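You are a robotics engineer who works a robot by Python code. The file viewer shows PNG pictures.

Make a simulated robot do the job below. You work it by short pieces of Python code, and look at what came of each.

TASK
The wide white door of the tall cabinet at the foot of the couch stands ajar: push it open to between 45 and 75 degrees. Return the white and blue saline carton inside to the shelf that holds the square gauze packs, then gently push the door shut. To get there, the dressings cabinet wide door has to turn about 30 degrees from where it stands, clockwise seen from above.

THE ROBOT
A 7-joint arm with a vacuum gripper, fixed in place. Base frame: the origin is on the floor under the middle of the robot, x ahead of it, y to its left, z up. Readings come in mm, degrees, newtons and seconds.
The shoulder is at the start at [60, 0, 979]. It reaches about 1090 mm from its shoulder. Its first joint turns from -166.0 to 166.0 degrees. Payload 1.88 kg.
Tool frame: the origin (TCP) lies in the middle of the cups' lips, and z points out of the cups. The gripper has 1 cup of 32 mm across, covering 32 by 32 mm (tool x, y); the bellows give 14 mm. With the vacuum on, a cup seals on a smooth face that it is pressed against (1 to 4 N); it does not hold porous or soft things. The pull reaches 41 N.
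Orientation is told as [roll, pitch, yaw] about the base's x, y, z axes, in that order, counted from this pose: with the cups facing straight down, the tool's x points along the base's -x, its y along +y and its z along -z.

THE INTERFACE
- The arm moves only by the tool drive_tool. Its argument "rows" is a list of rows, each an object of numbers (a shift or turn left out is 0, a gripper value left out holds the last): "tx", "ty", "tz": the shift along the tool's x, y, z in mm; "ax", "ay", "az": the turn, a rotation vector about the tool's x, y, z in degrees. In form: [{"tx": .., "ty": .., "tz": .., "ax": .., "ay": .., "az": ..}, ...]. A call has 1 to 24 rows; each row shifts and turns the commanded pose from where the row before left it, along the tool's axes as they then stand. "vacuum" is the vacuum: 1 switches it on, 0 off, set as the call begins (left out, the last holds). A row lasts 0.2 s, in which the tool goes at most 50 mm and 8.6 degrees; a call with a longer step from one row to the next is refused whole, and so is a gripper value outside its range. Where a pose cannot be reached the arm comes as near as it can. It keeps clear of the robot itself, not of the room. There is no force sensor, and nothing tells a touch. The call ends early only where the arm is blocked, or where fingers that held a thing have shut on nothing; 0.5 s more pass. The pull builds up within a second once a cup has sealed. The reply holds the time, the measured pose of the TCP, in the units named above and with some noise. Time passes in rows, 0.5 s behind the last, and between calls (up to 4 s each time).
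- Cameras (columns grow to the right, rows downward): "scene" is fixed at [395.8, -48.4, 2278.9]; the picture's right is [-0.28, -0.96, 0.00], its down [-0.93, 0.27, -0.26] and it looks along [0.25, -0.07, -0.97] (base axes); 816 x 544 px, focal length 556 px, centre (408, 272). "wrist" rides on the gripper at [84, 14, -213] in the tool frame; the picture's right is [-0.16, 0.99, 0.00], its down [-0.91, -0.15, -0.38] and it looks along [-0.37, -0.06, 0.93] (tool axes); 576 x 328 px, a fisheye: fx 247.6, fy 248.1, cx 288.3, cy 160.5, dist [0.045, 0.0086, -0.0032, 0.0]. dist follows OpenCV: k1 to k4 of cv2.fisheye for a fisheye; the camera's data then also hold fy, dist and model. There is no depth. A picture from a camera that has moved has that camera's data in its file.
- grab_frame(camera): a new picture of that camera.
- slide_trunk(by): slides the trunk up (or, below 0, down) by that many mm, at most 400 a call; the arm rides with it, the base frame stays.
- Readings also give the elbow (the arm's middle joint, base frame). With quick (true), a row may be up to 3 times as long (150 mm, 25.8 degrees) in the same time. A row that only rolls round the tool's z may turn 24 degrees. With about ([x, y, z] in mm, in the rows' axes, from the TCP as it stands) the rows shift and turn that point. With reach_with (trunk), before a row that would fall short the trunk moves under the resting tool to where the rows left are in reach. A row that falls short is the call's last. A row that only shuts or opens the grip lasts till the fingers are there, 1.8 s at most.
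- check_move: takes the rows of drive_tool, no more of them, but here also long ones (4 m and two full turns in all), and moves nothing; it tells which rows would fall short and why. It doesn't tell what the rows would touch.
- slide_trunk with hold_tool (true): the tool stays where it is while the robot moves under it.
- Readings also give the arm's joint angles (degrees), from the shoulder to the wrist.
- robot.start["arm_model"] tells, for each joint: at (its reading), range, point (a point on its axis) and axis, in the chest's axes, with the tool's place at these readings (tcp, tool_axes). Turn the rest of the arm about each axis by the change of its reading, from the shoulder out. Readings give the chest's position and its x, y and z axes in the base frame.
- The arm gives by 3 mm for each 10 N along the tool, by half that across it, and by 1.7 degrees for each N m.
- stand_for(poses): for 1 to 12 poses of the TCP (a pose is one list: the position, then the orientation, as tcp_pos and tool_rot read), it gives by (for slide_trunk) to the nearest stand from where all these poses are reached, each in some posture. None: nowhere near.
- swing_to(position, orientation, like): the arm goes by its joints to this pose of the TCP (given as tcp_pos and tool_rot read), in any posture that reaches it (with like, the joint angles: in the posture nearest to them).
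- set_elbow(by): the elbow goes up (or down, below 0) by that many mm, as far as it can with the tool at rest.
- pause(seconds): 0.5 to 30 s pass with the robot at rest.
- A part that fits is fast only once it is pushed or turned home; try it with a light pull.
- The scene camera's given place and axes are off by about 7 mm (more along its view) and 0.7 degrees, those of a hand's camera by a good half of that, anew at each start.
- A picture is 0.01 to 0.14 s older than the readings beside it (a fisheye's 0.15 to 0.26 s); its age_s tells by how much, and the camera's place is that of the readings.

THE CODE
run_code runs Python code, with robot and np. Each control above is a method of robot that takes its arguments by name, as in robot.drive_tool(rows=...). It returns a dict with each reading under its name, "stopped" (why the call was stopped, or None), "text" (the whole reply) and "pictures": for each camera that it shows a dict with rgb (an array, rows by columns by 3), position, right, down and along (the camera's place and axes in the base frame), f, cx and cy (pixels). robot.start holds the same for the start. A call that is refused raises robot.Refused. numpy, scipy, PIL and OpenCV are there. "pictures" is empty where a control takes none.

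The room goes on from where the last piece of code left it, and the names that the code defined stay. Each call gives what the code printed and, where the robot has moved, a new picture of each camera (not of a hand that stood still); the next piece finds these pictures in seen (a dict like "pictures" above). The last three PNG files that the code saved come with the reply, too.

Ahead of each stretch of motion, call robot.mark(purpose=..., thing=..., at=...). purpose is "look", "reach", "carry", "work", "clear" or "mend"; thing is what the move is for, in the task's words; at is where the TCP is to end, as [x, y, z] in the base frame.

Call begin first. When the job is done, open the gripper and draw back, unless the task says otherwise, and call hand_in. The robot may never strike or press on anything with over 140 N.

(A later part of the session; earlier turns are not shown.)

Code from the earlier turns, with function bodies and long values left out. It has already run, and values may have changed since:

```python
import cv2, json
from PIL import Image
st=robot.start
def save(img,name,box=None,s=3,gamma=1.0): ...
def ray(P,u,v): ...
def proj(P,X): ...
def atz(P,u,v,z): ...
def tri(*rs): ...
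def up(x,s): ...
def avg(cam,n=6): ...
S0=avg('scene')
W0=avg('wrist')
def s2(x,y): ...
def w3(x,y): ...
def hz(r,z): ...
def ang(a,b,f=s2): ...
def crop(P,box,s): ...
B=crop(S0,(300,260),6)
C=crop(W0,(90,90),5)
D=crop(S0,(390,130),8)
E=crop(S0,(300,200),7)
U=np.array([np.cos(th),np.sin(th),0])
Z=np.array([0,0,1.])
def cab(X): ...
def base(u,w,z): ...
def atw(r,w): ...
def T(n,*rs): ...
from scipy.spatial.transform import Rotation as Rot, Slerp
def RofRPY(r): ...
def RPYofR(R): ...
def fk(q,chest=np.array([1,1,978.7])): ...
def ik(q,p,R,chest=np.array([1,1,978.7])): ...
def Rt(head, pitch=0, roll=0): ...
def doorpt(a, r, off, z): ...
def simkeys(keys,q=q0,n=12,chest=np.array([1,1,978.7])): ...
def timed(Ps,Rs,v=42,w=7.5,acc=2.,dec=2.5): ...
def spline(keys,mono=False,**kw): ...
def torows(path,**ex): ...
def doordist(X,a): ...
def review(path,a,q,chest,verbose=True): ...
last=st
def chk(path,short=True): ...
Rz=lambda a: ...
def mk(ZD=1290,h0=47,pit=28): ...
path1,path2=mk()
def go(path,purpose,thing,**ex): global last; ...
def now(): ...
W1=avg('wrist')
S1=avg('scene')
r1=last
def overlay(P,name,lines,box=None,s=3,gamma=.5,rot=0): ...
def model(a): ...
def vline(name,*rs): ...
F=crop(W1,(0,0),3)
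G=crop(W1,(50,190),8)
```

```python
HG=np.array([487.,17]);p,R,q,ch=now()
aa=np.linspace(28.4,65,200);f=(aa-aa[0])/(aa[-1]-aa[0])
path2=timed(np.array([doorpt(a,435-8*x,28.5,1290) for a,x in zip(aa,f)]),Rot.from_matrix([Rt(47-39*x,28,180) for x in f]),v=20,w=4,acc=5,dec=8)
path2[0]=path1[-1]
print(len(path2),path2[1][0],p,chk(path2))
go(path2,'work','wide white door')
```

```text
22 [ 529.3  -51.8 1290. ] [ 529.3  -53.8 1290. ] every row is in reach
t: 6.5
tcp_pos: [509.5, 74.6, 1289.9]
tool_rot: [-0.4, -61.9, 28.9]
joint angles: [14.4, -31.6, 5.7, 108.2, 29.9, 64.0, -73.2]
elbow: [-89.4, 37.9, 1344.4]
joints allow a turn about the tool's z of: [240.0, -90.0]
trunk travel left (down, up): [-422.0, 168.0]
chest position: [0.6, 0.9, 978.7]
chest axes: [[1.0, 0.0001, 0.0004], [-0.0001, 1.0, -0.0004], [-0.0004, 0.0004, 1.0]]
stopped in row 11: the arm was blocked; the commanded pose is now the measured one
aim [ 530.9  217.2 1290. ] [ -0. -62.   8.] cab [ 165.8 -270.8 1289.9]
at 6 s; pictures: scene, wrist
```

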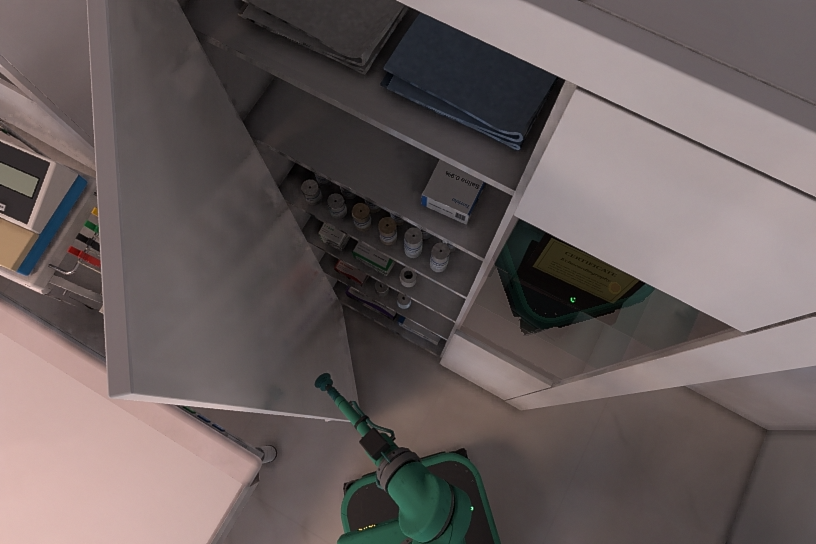

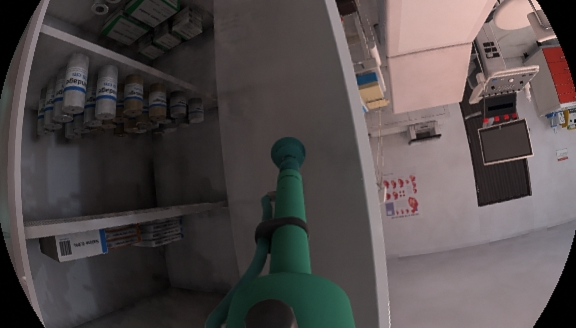

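```python
W2=avg('wrist');S2=avg('scene');r2=last
for i in range(7,14): print(i,path2[i][0],RPYofR(path2[i][1]))
def dang(P,a,b):
    d=hz(ray(P,*b),0)-hz(ray(P,*a),0);return 44.3-np.degrees(np.arctan2(d[1],d[0]))
print(dang(S2,(110,396),(88,0)))
vline('inner',ray(W2,358,150),ray(S2,130,394))
vline('outer',ray(W2,370,150),ray(S2,110,396))
def model(a):
    L=[(base(20,43,z),base(533,43,z)) for z in (1644,1345,1040,733,398)]
    L+=[(doorpt(a,478,o,60),doorpt(a,478,o,1910)) for o in (0,15)]+[(base(20,32,60),base(20,32,1900)),(base(485,18,60),base(485,18,1900))]
    return L
overlay(W2,'w.png',model(46),rot=2);overlay(S2,'s.png',model(46),s=2)
qq=np.array(r1['joint angles'])
for pp,RR in path2:
    qq,e=ik(qq,pp,RR);print(qq,fk(qq)[2][2],fk(qq)[2][3])
print(fk(np.array(last['joint angles']),np.array(last['chest position']))[0])
```

```text
7 [ 511.6   29.8 1290. ] [ -0. -62.  35.]
8 [ 509.8   48.7 1290. ] [ -0.  -62.   32.3]
9 [ 508.8   67.6 1290. ] [ -0.  -62.   29.6]
10 [ 508.6   86.6 1290. ] [ -0.  -62.   26.9]
11 [ 509.3  105.6 1290. ] [ -0.  -62.   24.2]
12 [ 510.9  124.6 1290. ] [ -0.  -62.   21.5]
13 [ 513.2  143.4 1290. ] [ -0.  -62.   18.8]
49.64561105255747
inner [461.7 116.1] [ 160.5 -333.9] [0. 0.]
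outer [466.3 134.4] [ 176.6 -343.7] [-0.  0.]
[  41.7   -8.7    5.9   90.    26.6  109.7 -122.3] [  38.5   20.5 1175.3] [  60.7    0.6 1375.2]
[  41.3   -9.1    5.9   90.3   26.9  109.  -121.6] [  37.3   21.3 1175. ] [  58.6    2.4 1375.2]
[  40.8  -10.4    6.    91.5   27.6  107.4 -120.2] [  33.8   23.9 1174.3] [  52.1    8.  1375. ]
[  39.9  -12.5    6.2   93.4   28.7  104.7 -117.8] [  28.    28.1 1172.8] [  41.2   16.9 1374.3]
[  38.4  -15.4    6.2   95.9   30.1  100.9 -114.2] [  19.8   33.1 1170.5] [  25.7   28.3 1372.5]
[  36.1  -18.9    6.3   98.8   31.7   95.7 -109.1] [   9.2   38.2 1166.9] [   5.4   40.8 1369. ]
[  32.8  -22.5    6.2  101.7   33.    89.5 -102.8] [  -2.7   41.5 1162.5] [ -17.5   50.9 1363.9]
[ 28.7 -25.7   6.  104.2  33.7  82.7 -95.7] [ -14.5   41.7 1157.9] [ -40.6   55.9 1357.9]
[ 23.5 -28.6   5.7 106.4  33.3  75.3 -87.4] [ -25.9   38.3 1153.4] [ -63.1   54.3 1351.5]
[ 17.3 -30.8   5.3 108.2  31.4  67.4 -77.7] [ -36.1   30.6 1149.5] [ -83.6   45.2 1345.5]
[  9.9 -32.5   4.8 109.5  27.3  59.2 -65.9] [ -43.8   18.7 1146.6] [-100.    28.3 1340.6]
[  1.6 -33.2   4.2 110.5  19.8  51.6 -51.7] [ -47.6    3.4 1145.1] [-109.3    5.  1337.7]
[ -7.2 -33.1   3.4 111.1   8.4  45.5 -34.7] [ -46.5  -13.1 1145.3] [-109.8  -21.3 1337.2]
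[-15.9 -32.3   2.9 111.   -6.6  42.3 -15.9] [ -40.8  -28.5 1146.9] [-101.1  -45.7 1339.2]
[-23.4 -31.    3.1 110.2 -21.6  42.3   1. ] [ -32.8  -40.2 1149.1] [ -86.   -63.4 1342.8]
[-29.2 -29.7   3.7 108.9 -33.5  44.2  13.4] [ -24.8  -47.6 1151.5] [ -69.6  -72.8 1347. ]
[-33.6 -28.3   4.2 107.5 -42.1  46.8  21.9] [ -17.2  -51.5 1153.9] [ -54.4  -76.4 1351. ]
[-36.8 -26.9   4.6 106.3 -48.1  49.2  27.6] [ -10.9  -53.2 1156.1] [ -41.7  -76.4 1354.5]
[-39.  -25.7   4.9 105.2 -52.2  51.2  31.3] [  -5.9  -53.7 1157.9] [ -31.8  -74.8 1357.3]
[-40.4 -24.8   5.1 104.4 -54.8  52.7  33.7] [  -2.3  -53.5 1159.2] [ -24.8  -72.8 1359.2]
[-41.3 -24.2   5.2 103.9 -56.3  53.6  35. ] [  -0.2  -53.3 1160. ] [ -20.7  -71.4 1360.4]
[-41.5 -24.    5.3 103.8 -56.8  53.9  35.4] [   0.5  -53.1 1160.3] [ -19.3  -70.8 1360.7]
[ 510.1   74.  1290.1]
at 6 s; pictures: w.png, s.png
```

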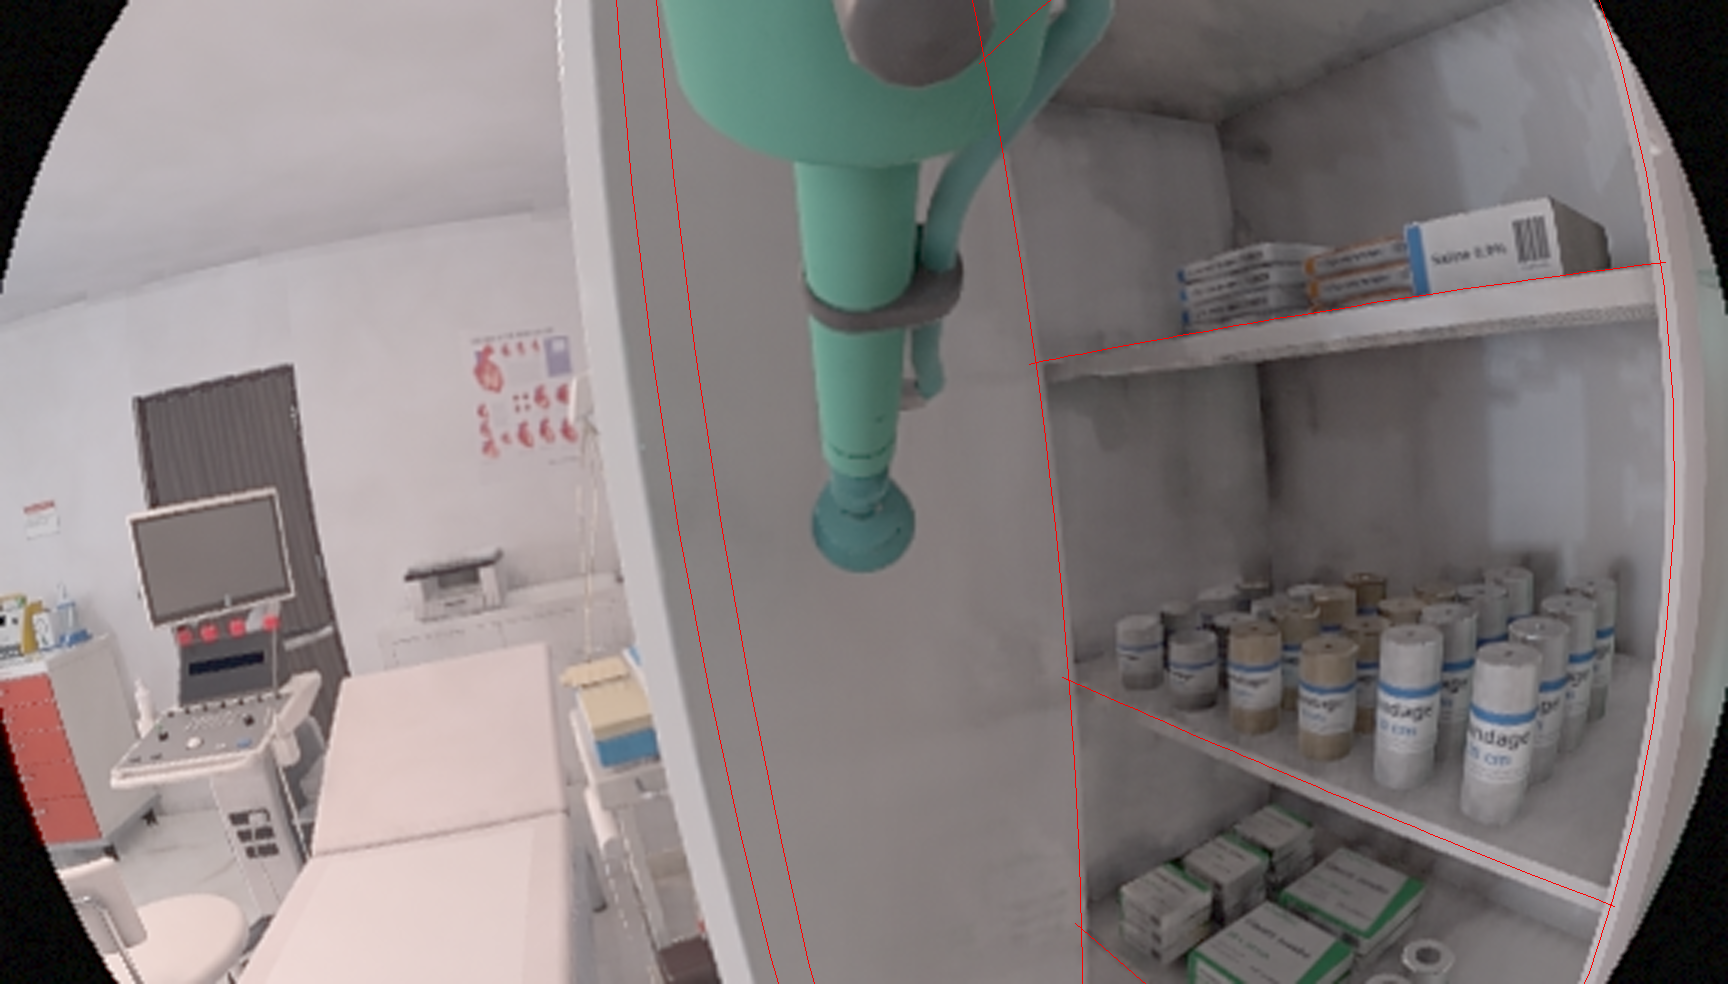

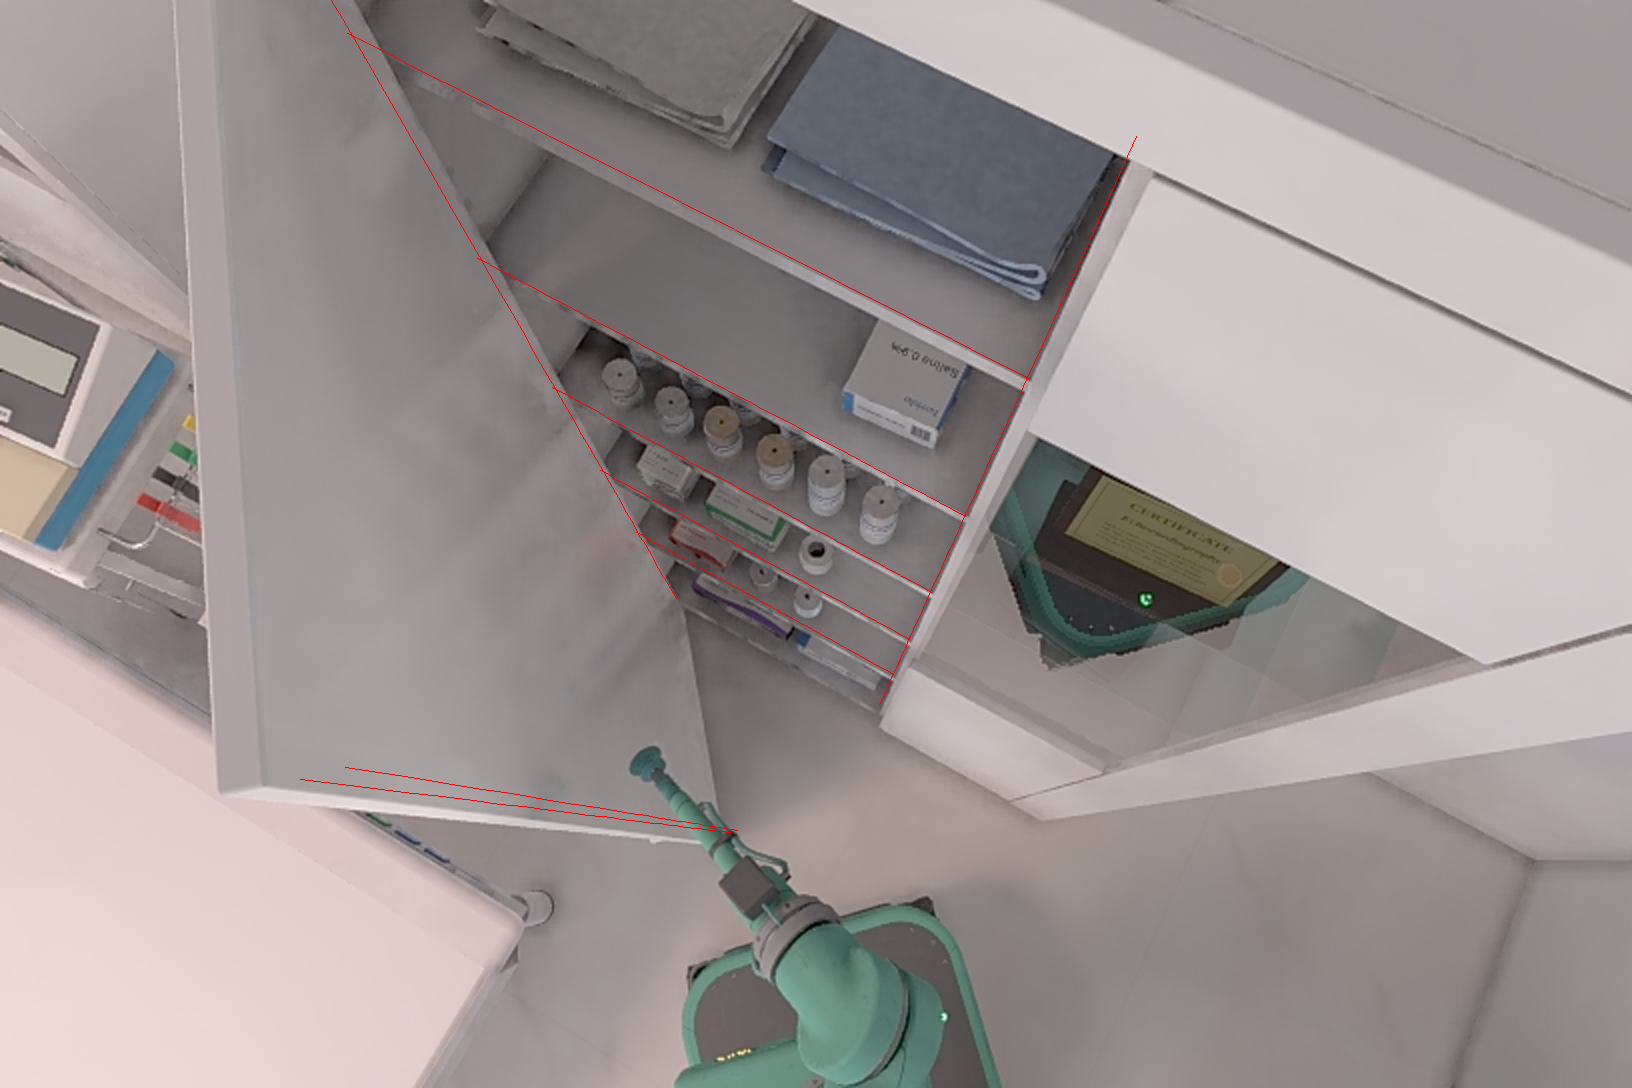

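```python
save(np.hstack([w['rgb'][120:200,255:325] for w in (W0,W1,W2)]),'w.png',s=7,gamma=.5)
df=np.abs(S2['rgb']-S0['rgb']).sum(2);save(np.clip(df*4,0,255),'d.png',s=2)
save(S2['rgb'],'s.png',box=(230,280,480,544),s=5,gamma=.6)
```

```text
at 6 s; pictures: w.png, d.png, s.png
```

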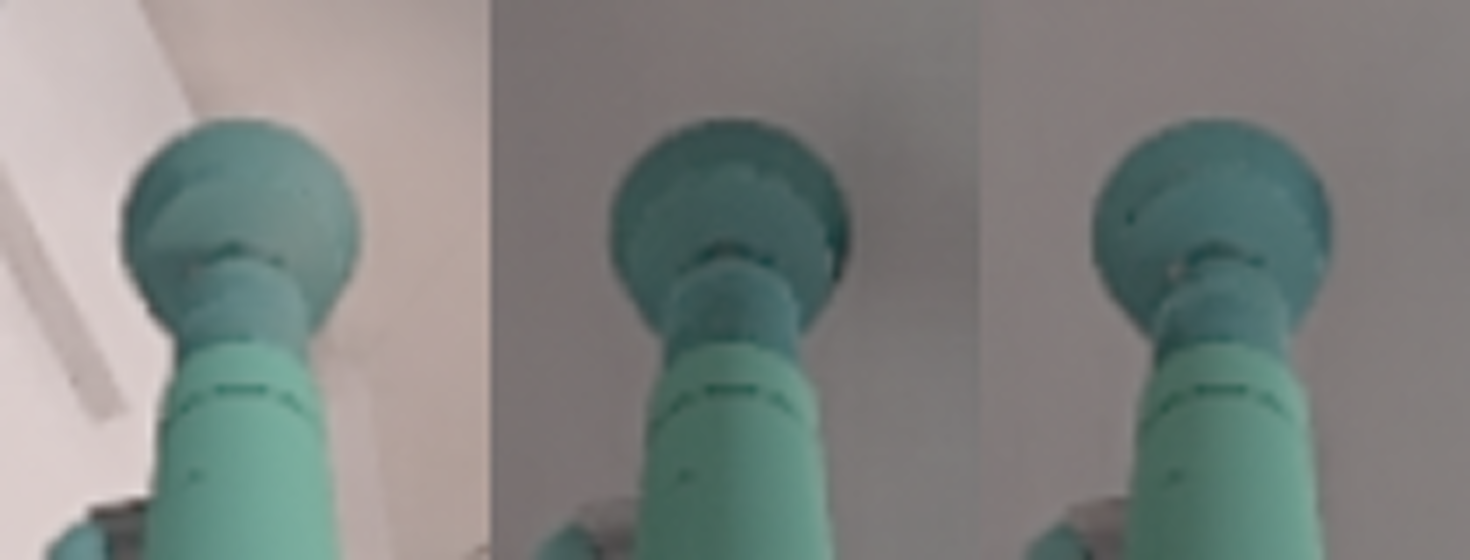

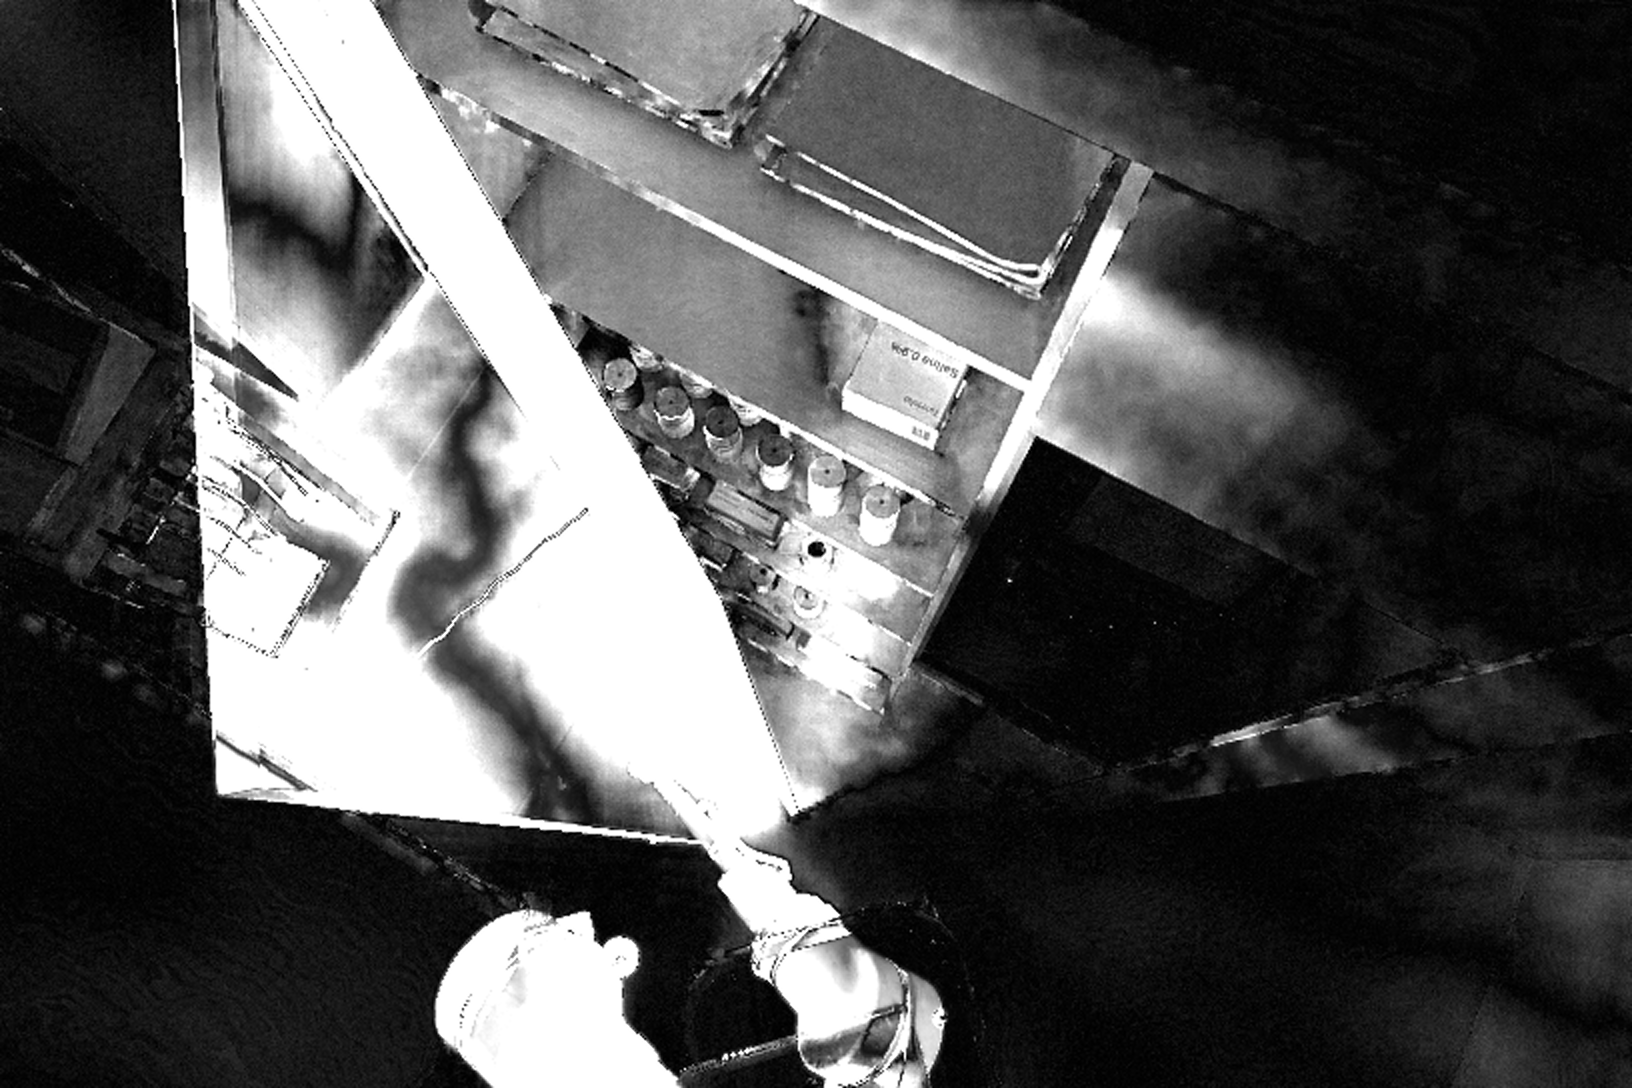

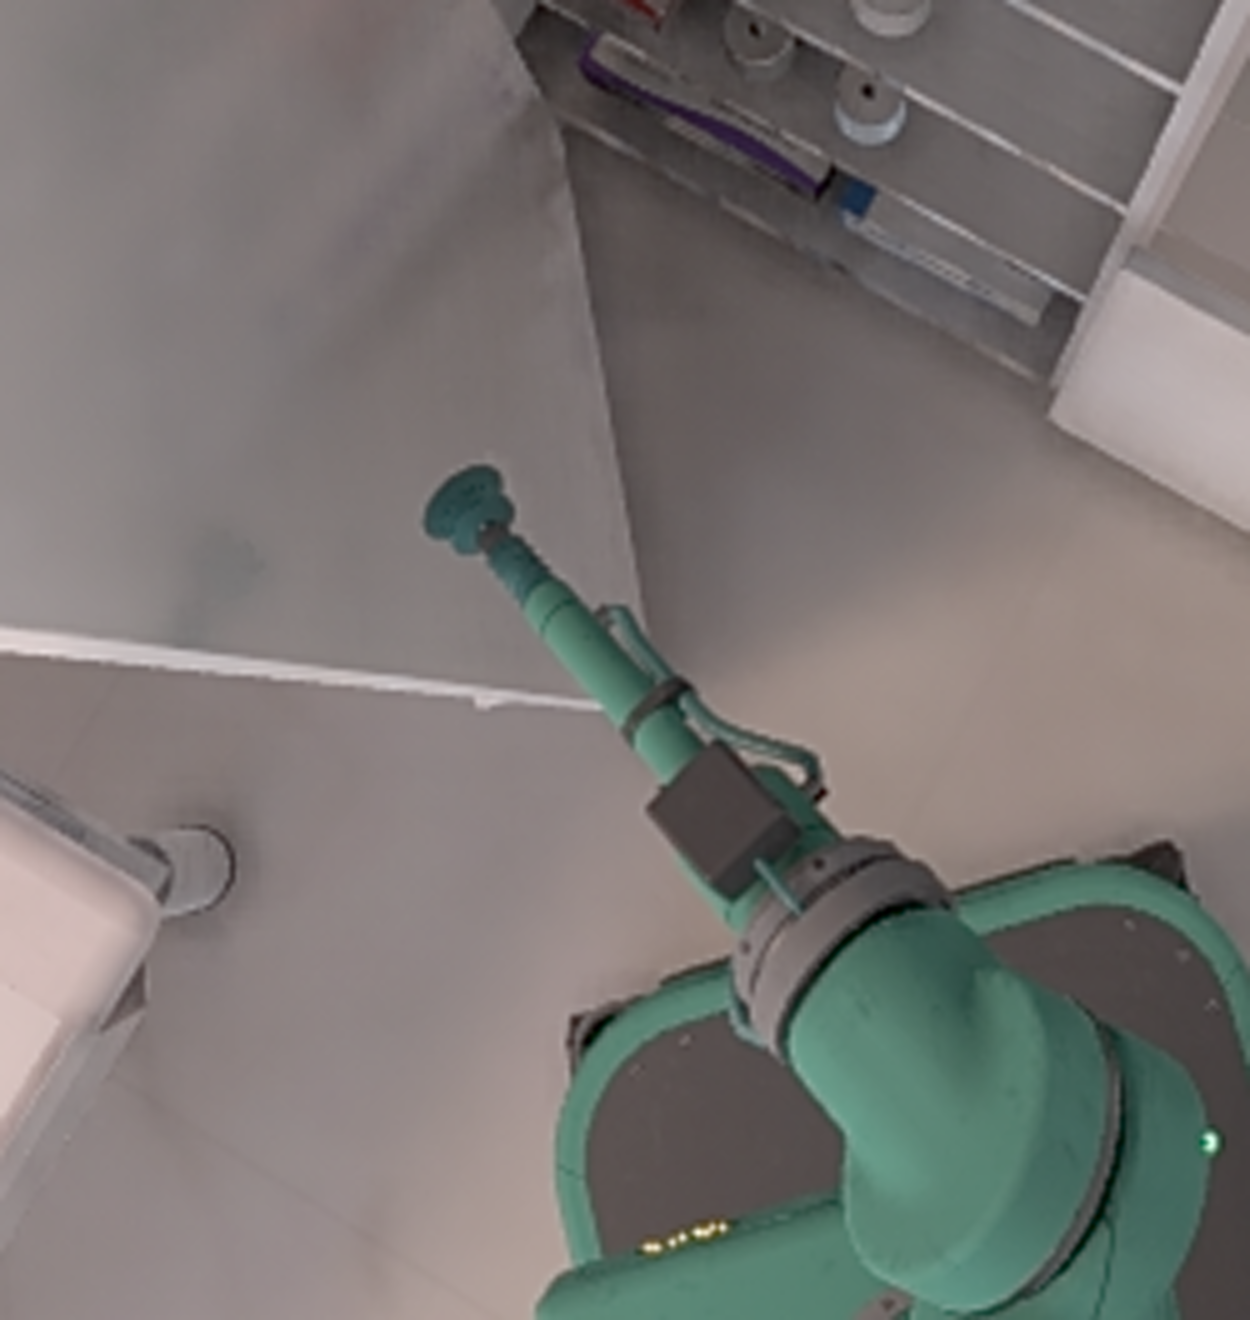

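```python
p,R,q,ch=now()
c=HG-cab(p)[:2];rr=np.hypot(*c);a0=np.degrees(np.arctan2(c[1],c[0])+np.arcsin(28.5/rr));r0=np.sqrt(rr**2-28.5**2);print(a0,r0)
aa=np.linspace(a0,64.5,200);f=(aa-aa[0])/(aa[-1]-aa[0])
path3=timed(np.array([doorpt(a,r0,28.5,1290) for a in aa]),Rot.from_matrix([Rt(28.6-17*x,28+8*np.sin(min(1,x*1.6)*np.pi/2),180) for x in f]),v=10,w=3,acc=3,dec=5)
path3[0]=(p,R)
print(len(path3),chk(path3))
qq=q
for pp,RR in path3:
    qq,e=ik(qq,pp,RR);print(qq,fk(qq)[2][3])
if chk(path3).startswith('every'): go(path3,'work','wide white door')
```

```text
45.64885013578876 430.3637922602662
20 every row is in reach
[ 14.4 -31.7   5.7 108.3  29.9  64.1 -73.3] [ -89.8   39.1 1343.5]
[ 13.9 -31.7   5.6 108.2  29.5  63.8 -72.4] [ -90.3   37.8 1343.4]
[ 11.9 -31.7   5.3 108.   27.3  62.5 -68.9] [ -92.4   32.6 1343.3]
[  8.4 -31.5   4.8 107.6  23.3  60.6 -62.9] [ -94.6   23.4 1343.3]
[  4.2 -31.1   4.2 107.   18.1  58.7 -55.6] [ -95.4   11.9 1343.8]
[  0.1 -30.5   3.6 106.3  12.5  57.3 -48.2] [ -94.1    0.5 1344.8]
[ -4.  -29.9   3.2 105.5   6.8  56.4 -41. ] [ -91.1  -10.4 1346.1]
[ -8.  -29.2   2.9 104.8   1.2  55.9 -34.1] [ -86.6  -20.3 1347.7]
[-11.7 -28.4   2.6 104.   -4.3  55.7 -27.4] [ -81.   -29.2 1349.4]
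[-15.3 -27.7   2.5 103.4  -9.5  55.6 -21.1] [ -74.6  -36.8 1351.1]
[-18.7 -27.    2.5 102.7 -14.5  55.6 -15.1] [ -67.9  -43.4 1352.8]
[-22.  -26.3   2.5 102.2 -19.3  55.7  -9.4] [ -60.9  -48.8 1354.5]
[-25.  -25.5   2.6 101.6 -24.   56.   -3.9] [ -53.4  -53.1 1356.2]
[-27.9 -24.7   2.8 100.9 -28.4  56.5   1.2] [ -45.1  -55.9 1358.1]
[-30.6 -23.7   2.9 100.1 -32.6  57.3   5.9] [ -36.5  -57.3 1360.2]
[-32.8 -22.8   3.1  99.3 -36.2  58.3   9.7] [ -28.4  -57.3 1362.1]
[-34.5 -22.    3.2  98.7 -38.8  59.1  12.5] [ -21.9  -56.6 1363.6]
[-35.6 -21.4   3.2  98.2 -40.6  59.6  14.4] [ -17.4  -55.8 1364.6]
[-36.2 -21.    3.3  97.8 -41.6  60.1  15.4] [ -14.6  -55.1 1365.3]
[-36.4 -20.9   3.3  97.7 -41.9  60.2  15.7] [ -13.6  -54.8 1365.5]
t: 11.4
tcp_pos: [527.3, 212.3, 1290.2]
tool_rot: [-0.4, -54.1, 12.0]
joint angles: [-36.0, -21.1, 3.8, 97.3, -41.6, 60.1, 15.1]
elbow: [-16.4, -54.0, 1368.1]
joints allow a turn about the tool's z of: [160.0, -180.0]
trunk travel left (down, up): [-422.0, 168.0]
chest position: [0.8, 0.9, 978.7]
chest axes: [[1.0, 0.0, 0.0002], [0.0, 1.0, -0.0004], [-0.0002, 0.0004, 1.0]]
aim [ 526.7  214.8 1290. ] [ -0.  -54.   11.6] cab [ 274.7 -356.9 1290.2]
at 11 s; pictures: scene, wrist
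```

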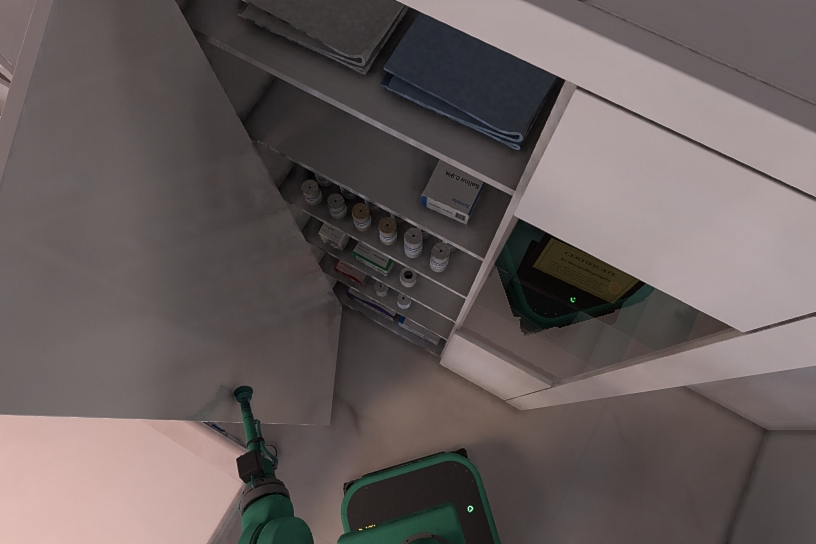

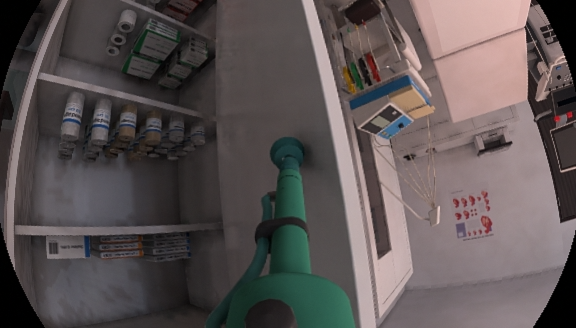

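```python
W3=avg('wrist',10);S3=avg('scene');r3=last
print('door',dang(S3,(0,182),(46,0)),dang(S3,(331,424),(342,305)))
overlay(W3,'w.png',model(64),rot=2)
save(W3['rgb'],'w2.png',box=(80,0,230,110),s=9,gamma=.45)
save(np.vstack([W3['rgb'][215:275,10:200],W2['rgb'][210:270,10:200]]),'w3.png',s=8,gamma=.45)
```

```text
door 63.20219132642463 64.15454066458099
at 11 s; pictures: w.png, w2.png, w3.png
```

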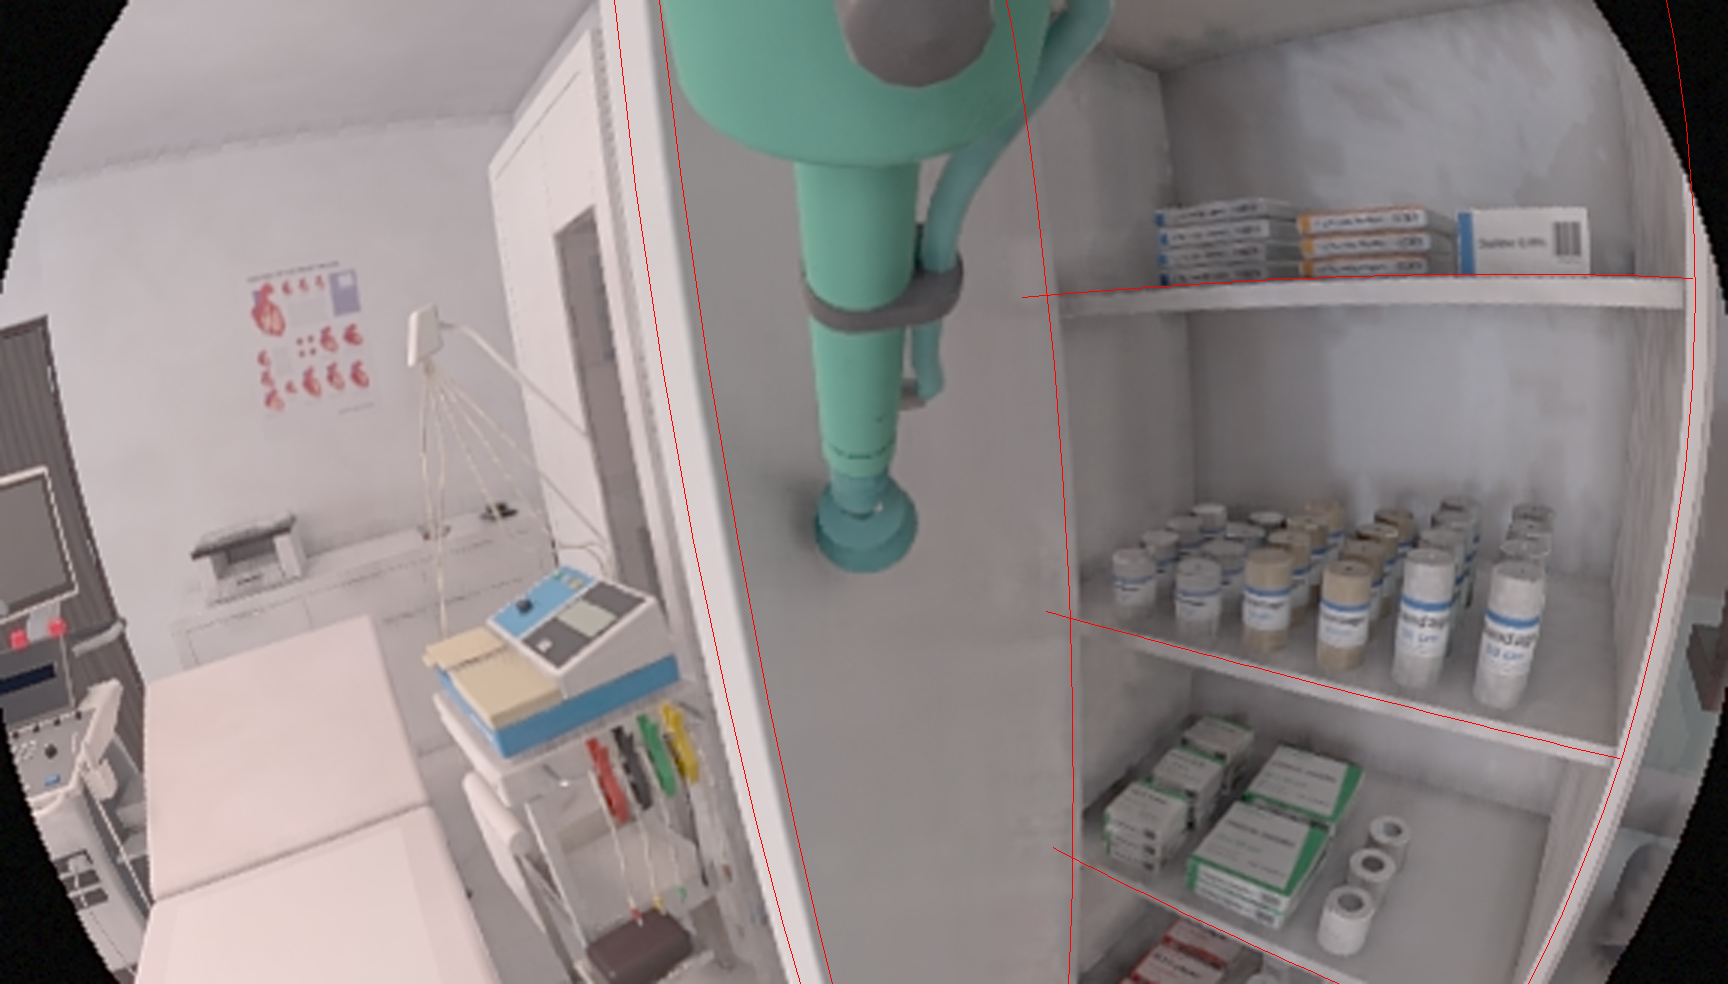

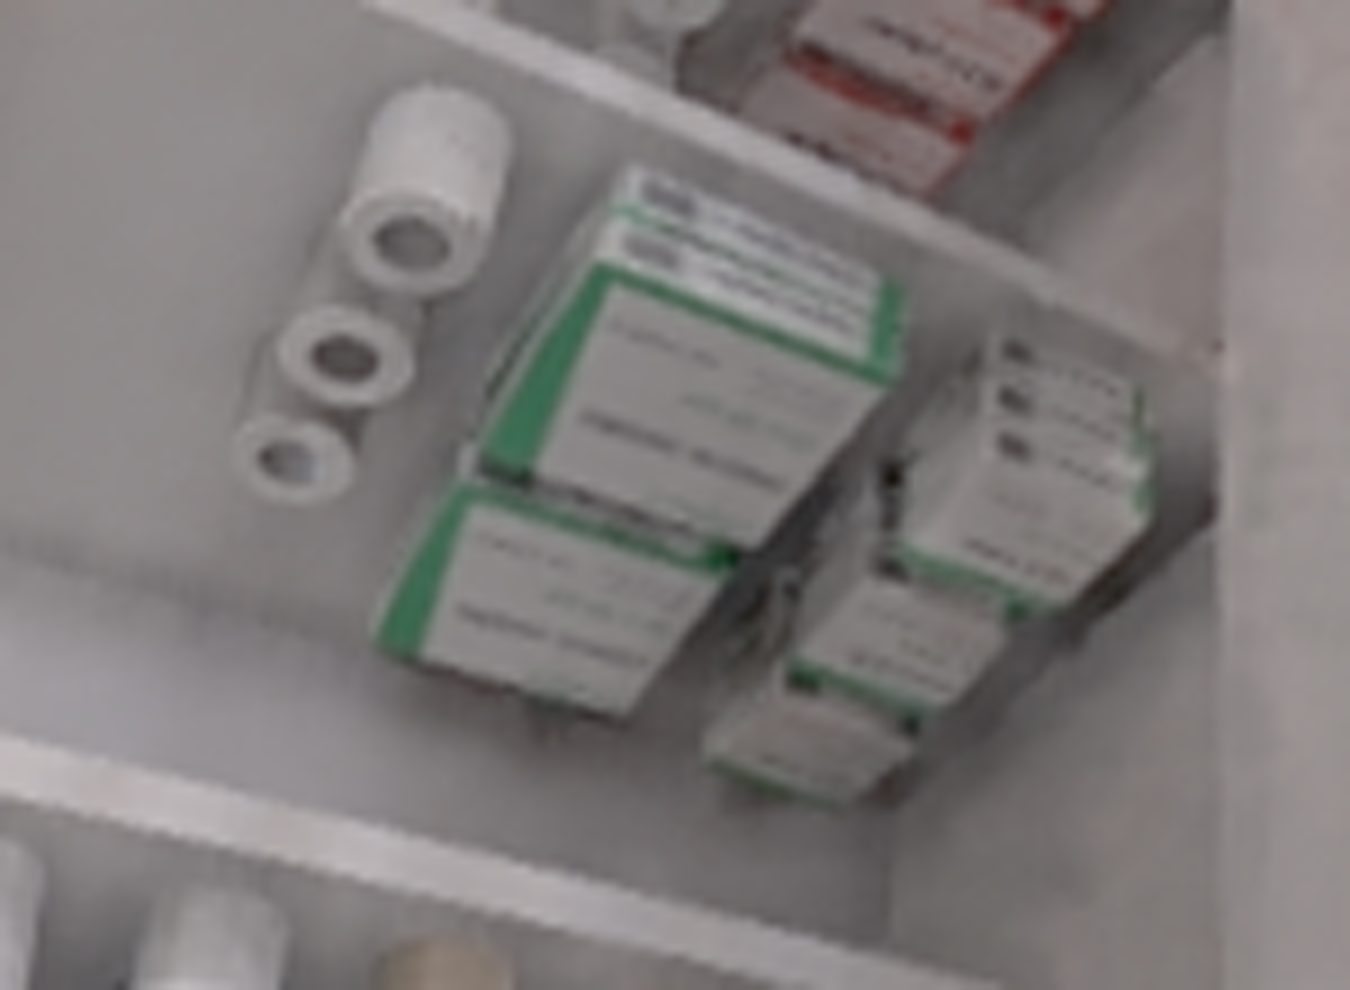

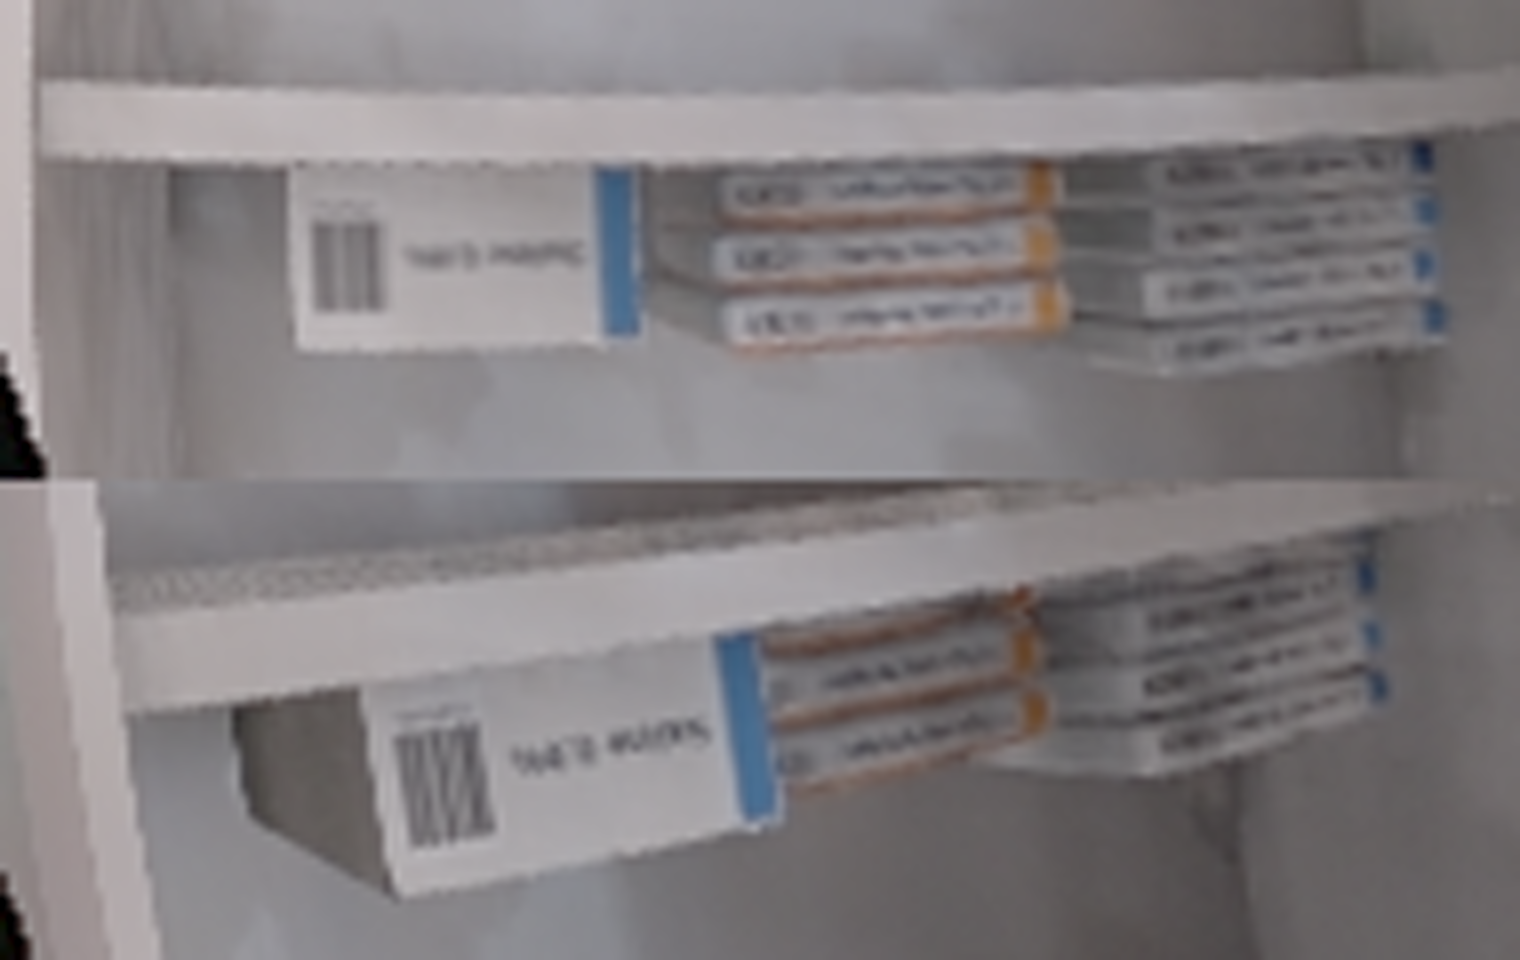

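```python
from scipy.optimize import least_squares
def px(box,s): return lambda x,y:(box[0]+up(x,s),box[1]+up(y,s))
pD=px((390,130),8);pE=px((300,200),7);pG=px((50,190),8);pF=px((0,0),3);pB=px((300,260),6);pC=px((90,90),5);pH=px((80,0),9);p2=px((10,210),8);p3=px((10,215),8);pK=px((310,205),12);pS=px((0,0),2)
pR=lambda x,y:pF(1727-x,983-y)
CAM={'S':S0,'0':W0,'1':W1,'2':W2,'3':W3}
OBS={'cTR':{'S':pD(630,682),'1':pG(283,677),'2':p2(398,417),'3':p3(298,350)},
'cTL':{'S':pD(256,518),'1':pG(655,550),'2':p2(785,342),'3':p3(645,343)},
'bar':{'S':pD(562,692),'1':pG(329,524),'2':p2(444,305),'3':p3(348,267)},
'roll1':{'S':pE(986,355),'1':pF(293,256),'2':pR(1507,654),'3':pR(1518,570)},
'roll2':{'S':pE(796,250),'1':pF(374,299),'2':pR(1412,634),'3':pR(1430,555)},
'tape':{'S':pE(757,523),'3':pH(412,238)},
'greenTR':{'S':pK(915,790),'3':pH(597,260)},'greenBR':{'S':pK(918,855),'3':pH(627,165)},
'shSal':{'S':pD(752,1030),'3':p3(40,157)},
'sh3':{'S':pB(998,222),'0':pC(352,755),'3':pR(1615,750)},
'd':{'S':pB(930,443),'0':pC(514,464)},'handle':{'S':pB(497,851),'0':pC(808,234)},
}
FIX=[('S',r1['tcp_pos'],(388.3,349.4)),('S',r2['tcp_pos'],px((230,280),5)(461,498)),('0',st['tcp_pos'],(288.9,153))]
def corr(P,x):
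    M=np.c_[P['right'],P['down'],P['along']];M2=M@Rot.from_rotvec(x[3:6],degrees=True).as_matrix()
    Q=dict(P);Q['position']=P['position']+M@x[:3];Q['right'],Q['down'],Q['along']=M2.T;return Q
def BA():
    global XS,XW,PTS
    names=list(OBS);X0=np.array([tri(*[ray(CAM[c],*uv) for c,uv in OBS[n].items()])[0] for n in names])
    def res(x):
        Cs={c:corr(P,x[:6] if c=='S' else x[6:12]) for c,P in CAM.items()};r=[x[:12]/[7,7,12,.7,.7,.7,4,4,5,.4,.4,.4]]
        for n,X in zip(names,x[12:].reshape(-1,3)):
            for c,uv in OBS[n].items(): r.append((proj(Cs[c],X)[0]-uv)/.6)
        for c,X,uv in FIX: r.append((proj(Cs[c],np.array(X))[0]-uv)/.7)
        return np.concatenate(r)
    s=least_squares(res,np.r_[np.zeros(12),X0.ravel()],loss='soft_l1');XS,XW=s.x[:6],s.x[6:12];PTS=dict(zip(names,s.x[12:].reshape(-1,3)))
    print(XS.round(2).tolist(),XW.round(2).tolist(),'rms',np.sqrt(np.mean(s.fun[12:]**2))*.6,'max',np.abs(s.fun).max())
    for n in names: print(n,cab(PTS[n]))
BA()
cS=lambda P:corr(P,XS);cW=lambda P:corr(P,XW)
zt=PTS['cTR'][2]
print('top edge pts',[cab(hz(ray(cS(S0),*pD(*x)),zt)) for x in [(256,518),(398,235),(630,682),(755,420)]])
e=PTS['cTL']-PTS['cTR'];e[2]=0;e/=np.linalg.norm(e);print('face heading',np.degrees(np.arctan2(e[1],e[0]))-90)
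o,d=ray(cW(W2),*p2(250,335));print('rear',cab(o+d*((PTS['cTR']-o)@e)/(d@e)))
print('back wall',cab(hz(ray(cW(W3),*pH(100,565)),728)))
```

```text
[4.29, -1.97, -9.79, 0.27, -0.15, -0.27] [1.15, 4.16, -5.49, -0.45, -0.31, 0.23] rms 0.26927352510885966 max 1.445510230711212
cTR [  76.2   91.  1394.5]
cTL [ 164.4   84.1 1395.8]
bar [  90.1   89.3 1374.5]
roll1 [ 113.8   85.7 1149.4]
roll2 [ 180.9   86.8 1149.6]
tape [194.5  86.5 798.8]
greenTR [252.6  66.6 798. ]
greenBR [252.5  61.9 756.7]
shSal [  18.4   49.3 1350. ]
sh3 [  18.9   48.1 1046.5]
d [  3.4   6.9 789.5]
handle [  83.3 -245.1  786.9]
top edge pts [array([ 164.7,   84.6, 1394.5]), array([ 170.3,  158.8, 1394.5]), array([  76.4,   91. , 1394.5]), array([  81.3,  158.3, 1394.5])]
face heading -41.23800401880881
rear [  88.9  252.8 1394.1]
back wall [148.7 409.2 728. ]
at 11 s; pictures: none, as the robot has not moved
```

```python
p,R,q,ch=now()
Rg=Rt(-41.3,0,75);FC=base(120.3,87.5,1373)
path4=spline([(p,R),(base(205,-265,1318),Rt(-3,25,150)),(FC-150*Rg[:,2]+U*12-Z*8,Rt(-33,5,92)),(FC-50*Rg[:,2],Rg)],w=8.2)
review(path4,64,q,ch);t=chk(path4);print(t)
if t.startswith('every'): go(path4,'reach','saline carton')
```

```text
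[ 527.  212. 1290.] [-36. -21.   4.  98. -42.  60.  15.] e0.000 door cup -6 cab body 391
[ 528.  204. 1292.] [-36. -22.   4.  98. -43.  60.  14.] e0.000 door cup 2 cab body 387
[ 531.  178. 1298.] [-34. -23.   4. 100. -46.  59.  11.] e0.000 door cup 25 cab body 377
[ 535.  145. 1306.] [-32. -26.   4. 102. -50.  57.   7.] e0.000 door cup 54 cab body 362
[ 540.  113. 1314.] [-30. -28.   4. 104. -54.  55.   4.] e0.000 door cup 83 cab body 347
[ 544.   83. 1322.] [-28. -29.   5. 106. -58.  52.   1.] e0.000 door cup 110 cab body 333
[ 548.   55. 1329.] [-26. -30.   5. 108. -63.  51.  -1.] e0.000 door cup 134 cab body 319
[ 554.   29. 1336.] [-24. -30.   5. 109. -69.  50.  -3.] e0.000 door body 151 cab body 306
[ 561.    4. 1343.] [-22. -30.   6. 109. -75.  50.  -5.] e0.000 door wrist 156 cab body 291
[ 570.  -21. 1349.] [-20. -29.   6. 109. -81.  51.  -7.] e0.000 door wrist 148 cab body 274
[ 582.  -46. 1355.] [-18. -27.   7. 108. -87.  51.  -9.] e0.000 door wrist 138 cab body 254
[ 598.  -72. 1360.] [-15. -25.   8. 107. -92.  51. -11.] e0.000 door wrist 128 cab body 230
[ 617.  -99. 1364.] [-12. -21.   8. 105. -97.  51. -13.] e0.000 door wrist 118 cab body 200
[ 642. -128. 1368.] [  -8.  -17.    9.  102. -102.   51.  -16.] e0.000 door wrist 112 cab body 165
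[ 668. -157. 1371.] [  -5.  -12.    9.   98. -106.   52.  -18.] e0.000 door wrist 114 cab body 128
[ 684. -175. 1372.] [  -4.   -9.    9.   96. -109.   52.  -20.] e0.000 door wrist 116 cab body 105
[ 690. -181. 1373.] [  -3.   -8.   10.   95. -110.   52.  -20.] e0.000 door wrist 116 cab body 97
every row is in reach
t: 15.1
tcp_pos: [688.9, -180.4, 1369.7]
tool_rot: [-89.9, 15.1, 48.4]
joint angles: [-3.3, -8.9, 10.9, 94.0, -109.7, 52.7, -20.6]
elbow: [79.6, 2.2, 1372.0]
joints allow a turn about the tool's z of: [200.0, -150.0]
trunk travel left (down, up): [-422.0, 168.0]
chest position: [1.1, 0.8, 978.7]
chest axes: [[1.0, 0.0, -0.0001], [0.0, 1.0, -0.0004], [0.0001, 0.0004, 1.0]]
aim [ 689.6 -180.6 1373. ] [-90.   15.   48.7] cab [ 116.1   37.  1369.7]
at 15 s; pictures: scene, wrist
```

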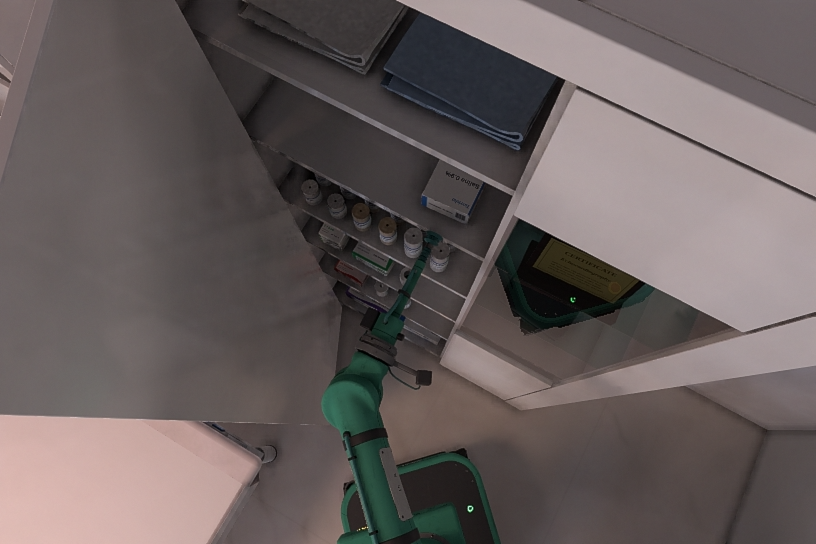

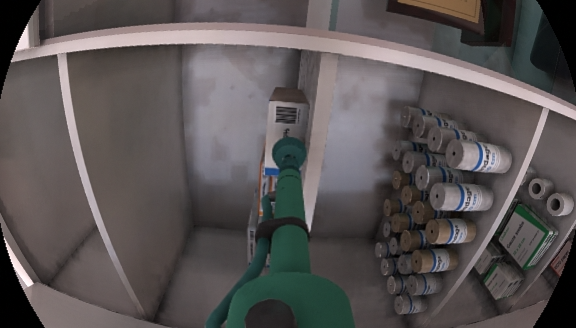

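```python
W4=avg('wrist',10);S4=avg('scene');r4=last
def boxlines(c,R,dx=88.5,dz=45,dd=160):
    # c front-face centre; R columns: up, right, inward
    P=[c+R@np.array([a*dz/2,b*dx/2,k*dd]) for k in (0,1) for a,b in((1,1),(1,-1),(-1,-1),(-1,1))]
    return [(P[i],P[(i+1)%4]) for i in range(4)]+[(P[4+i],P[4+(i+1)%4]) for i in range(4)]+[(P[i],P[i+4]) for i in range(4)]
overlay(cW(W4),'w.png',boxlines(FC,Rt(-41.3))+[(base(18.4,49,1350),base(500,49,1350))],box=(230,40,370,200),s=7)
save(np.rot90(W4['rgb'][170:310,460:576],-1),'w2.png',s=9,gamma=.5)
save(S4['rgb'],'s.png',box=(390,170,490,270),s=10,gamma=.5);print((proj(cS(S4),np.array(last['tcp_pos']))-[390,170]+.5)*10)
```

```text
[[427.6 651.5]]
at 15 s; pictures: w.png, w2.png, s.png
```

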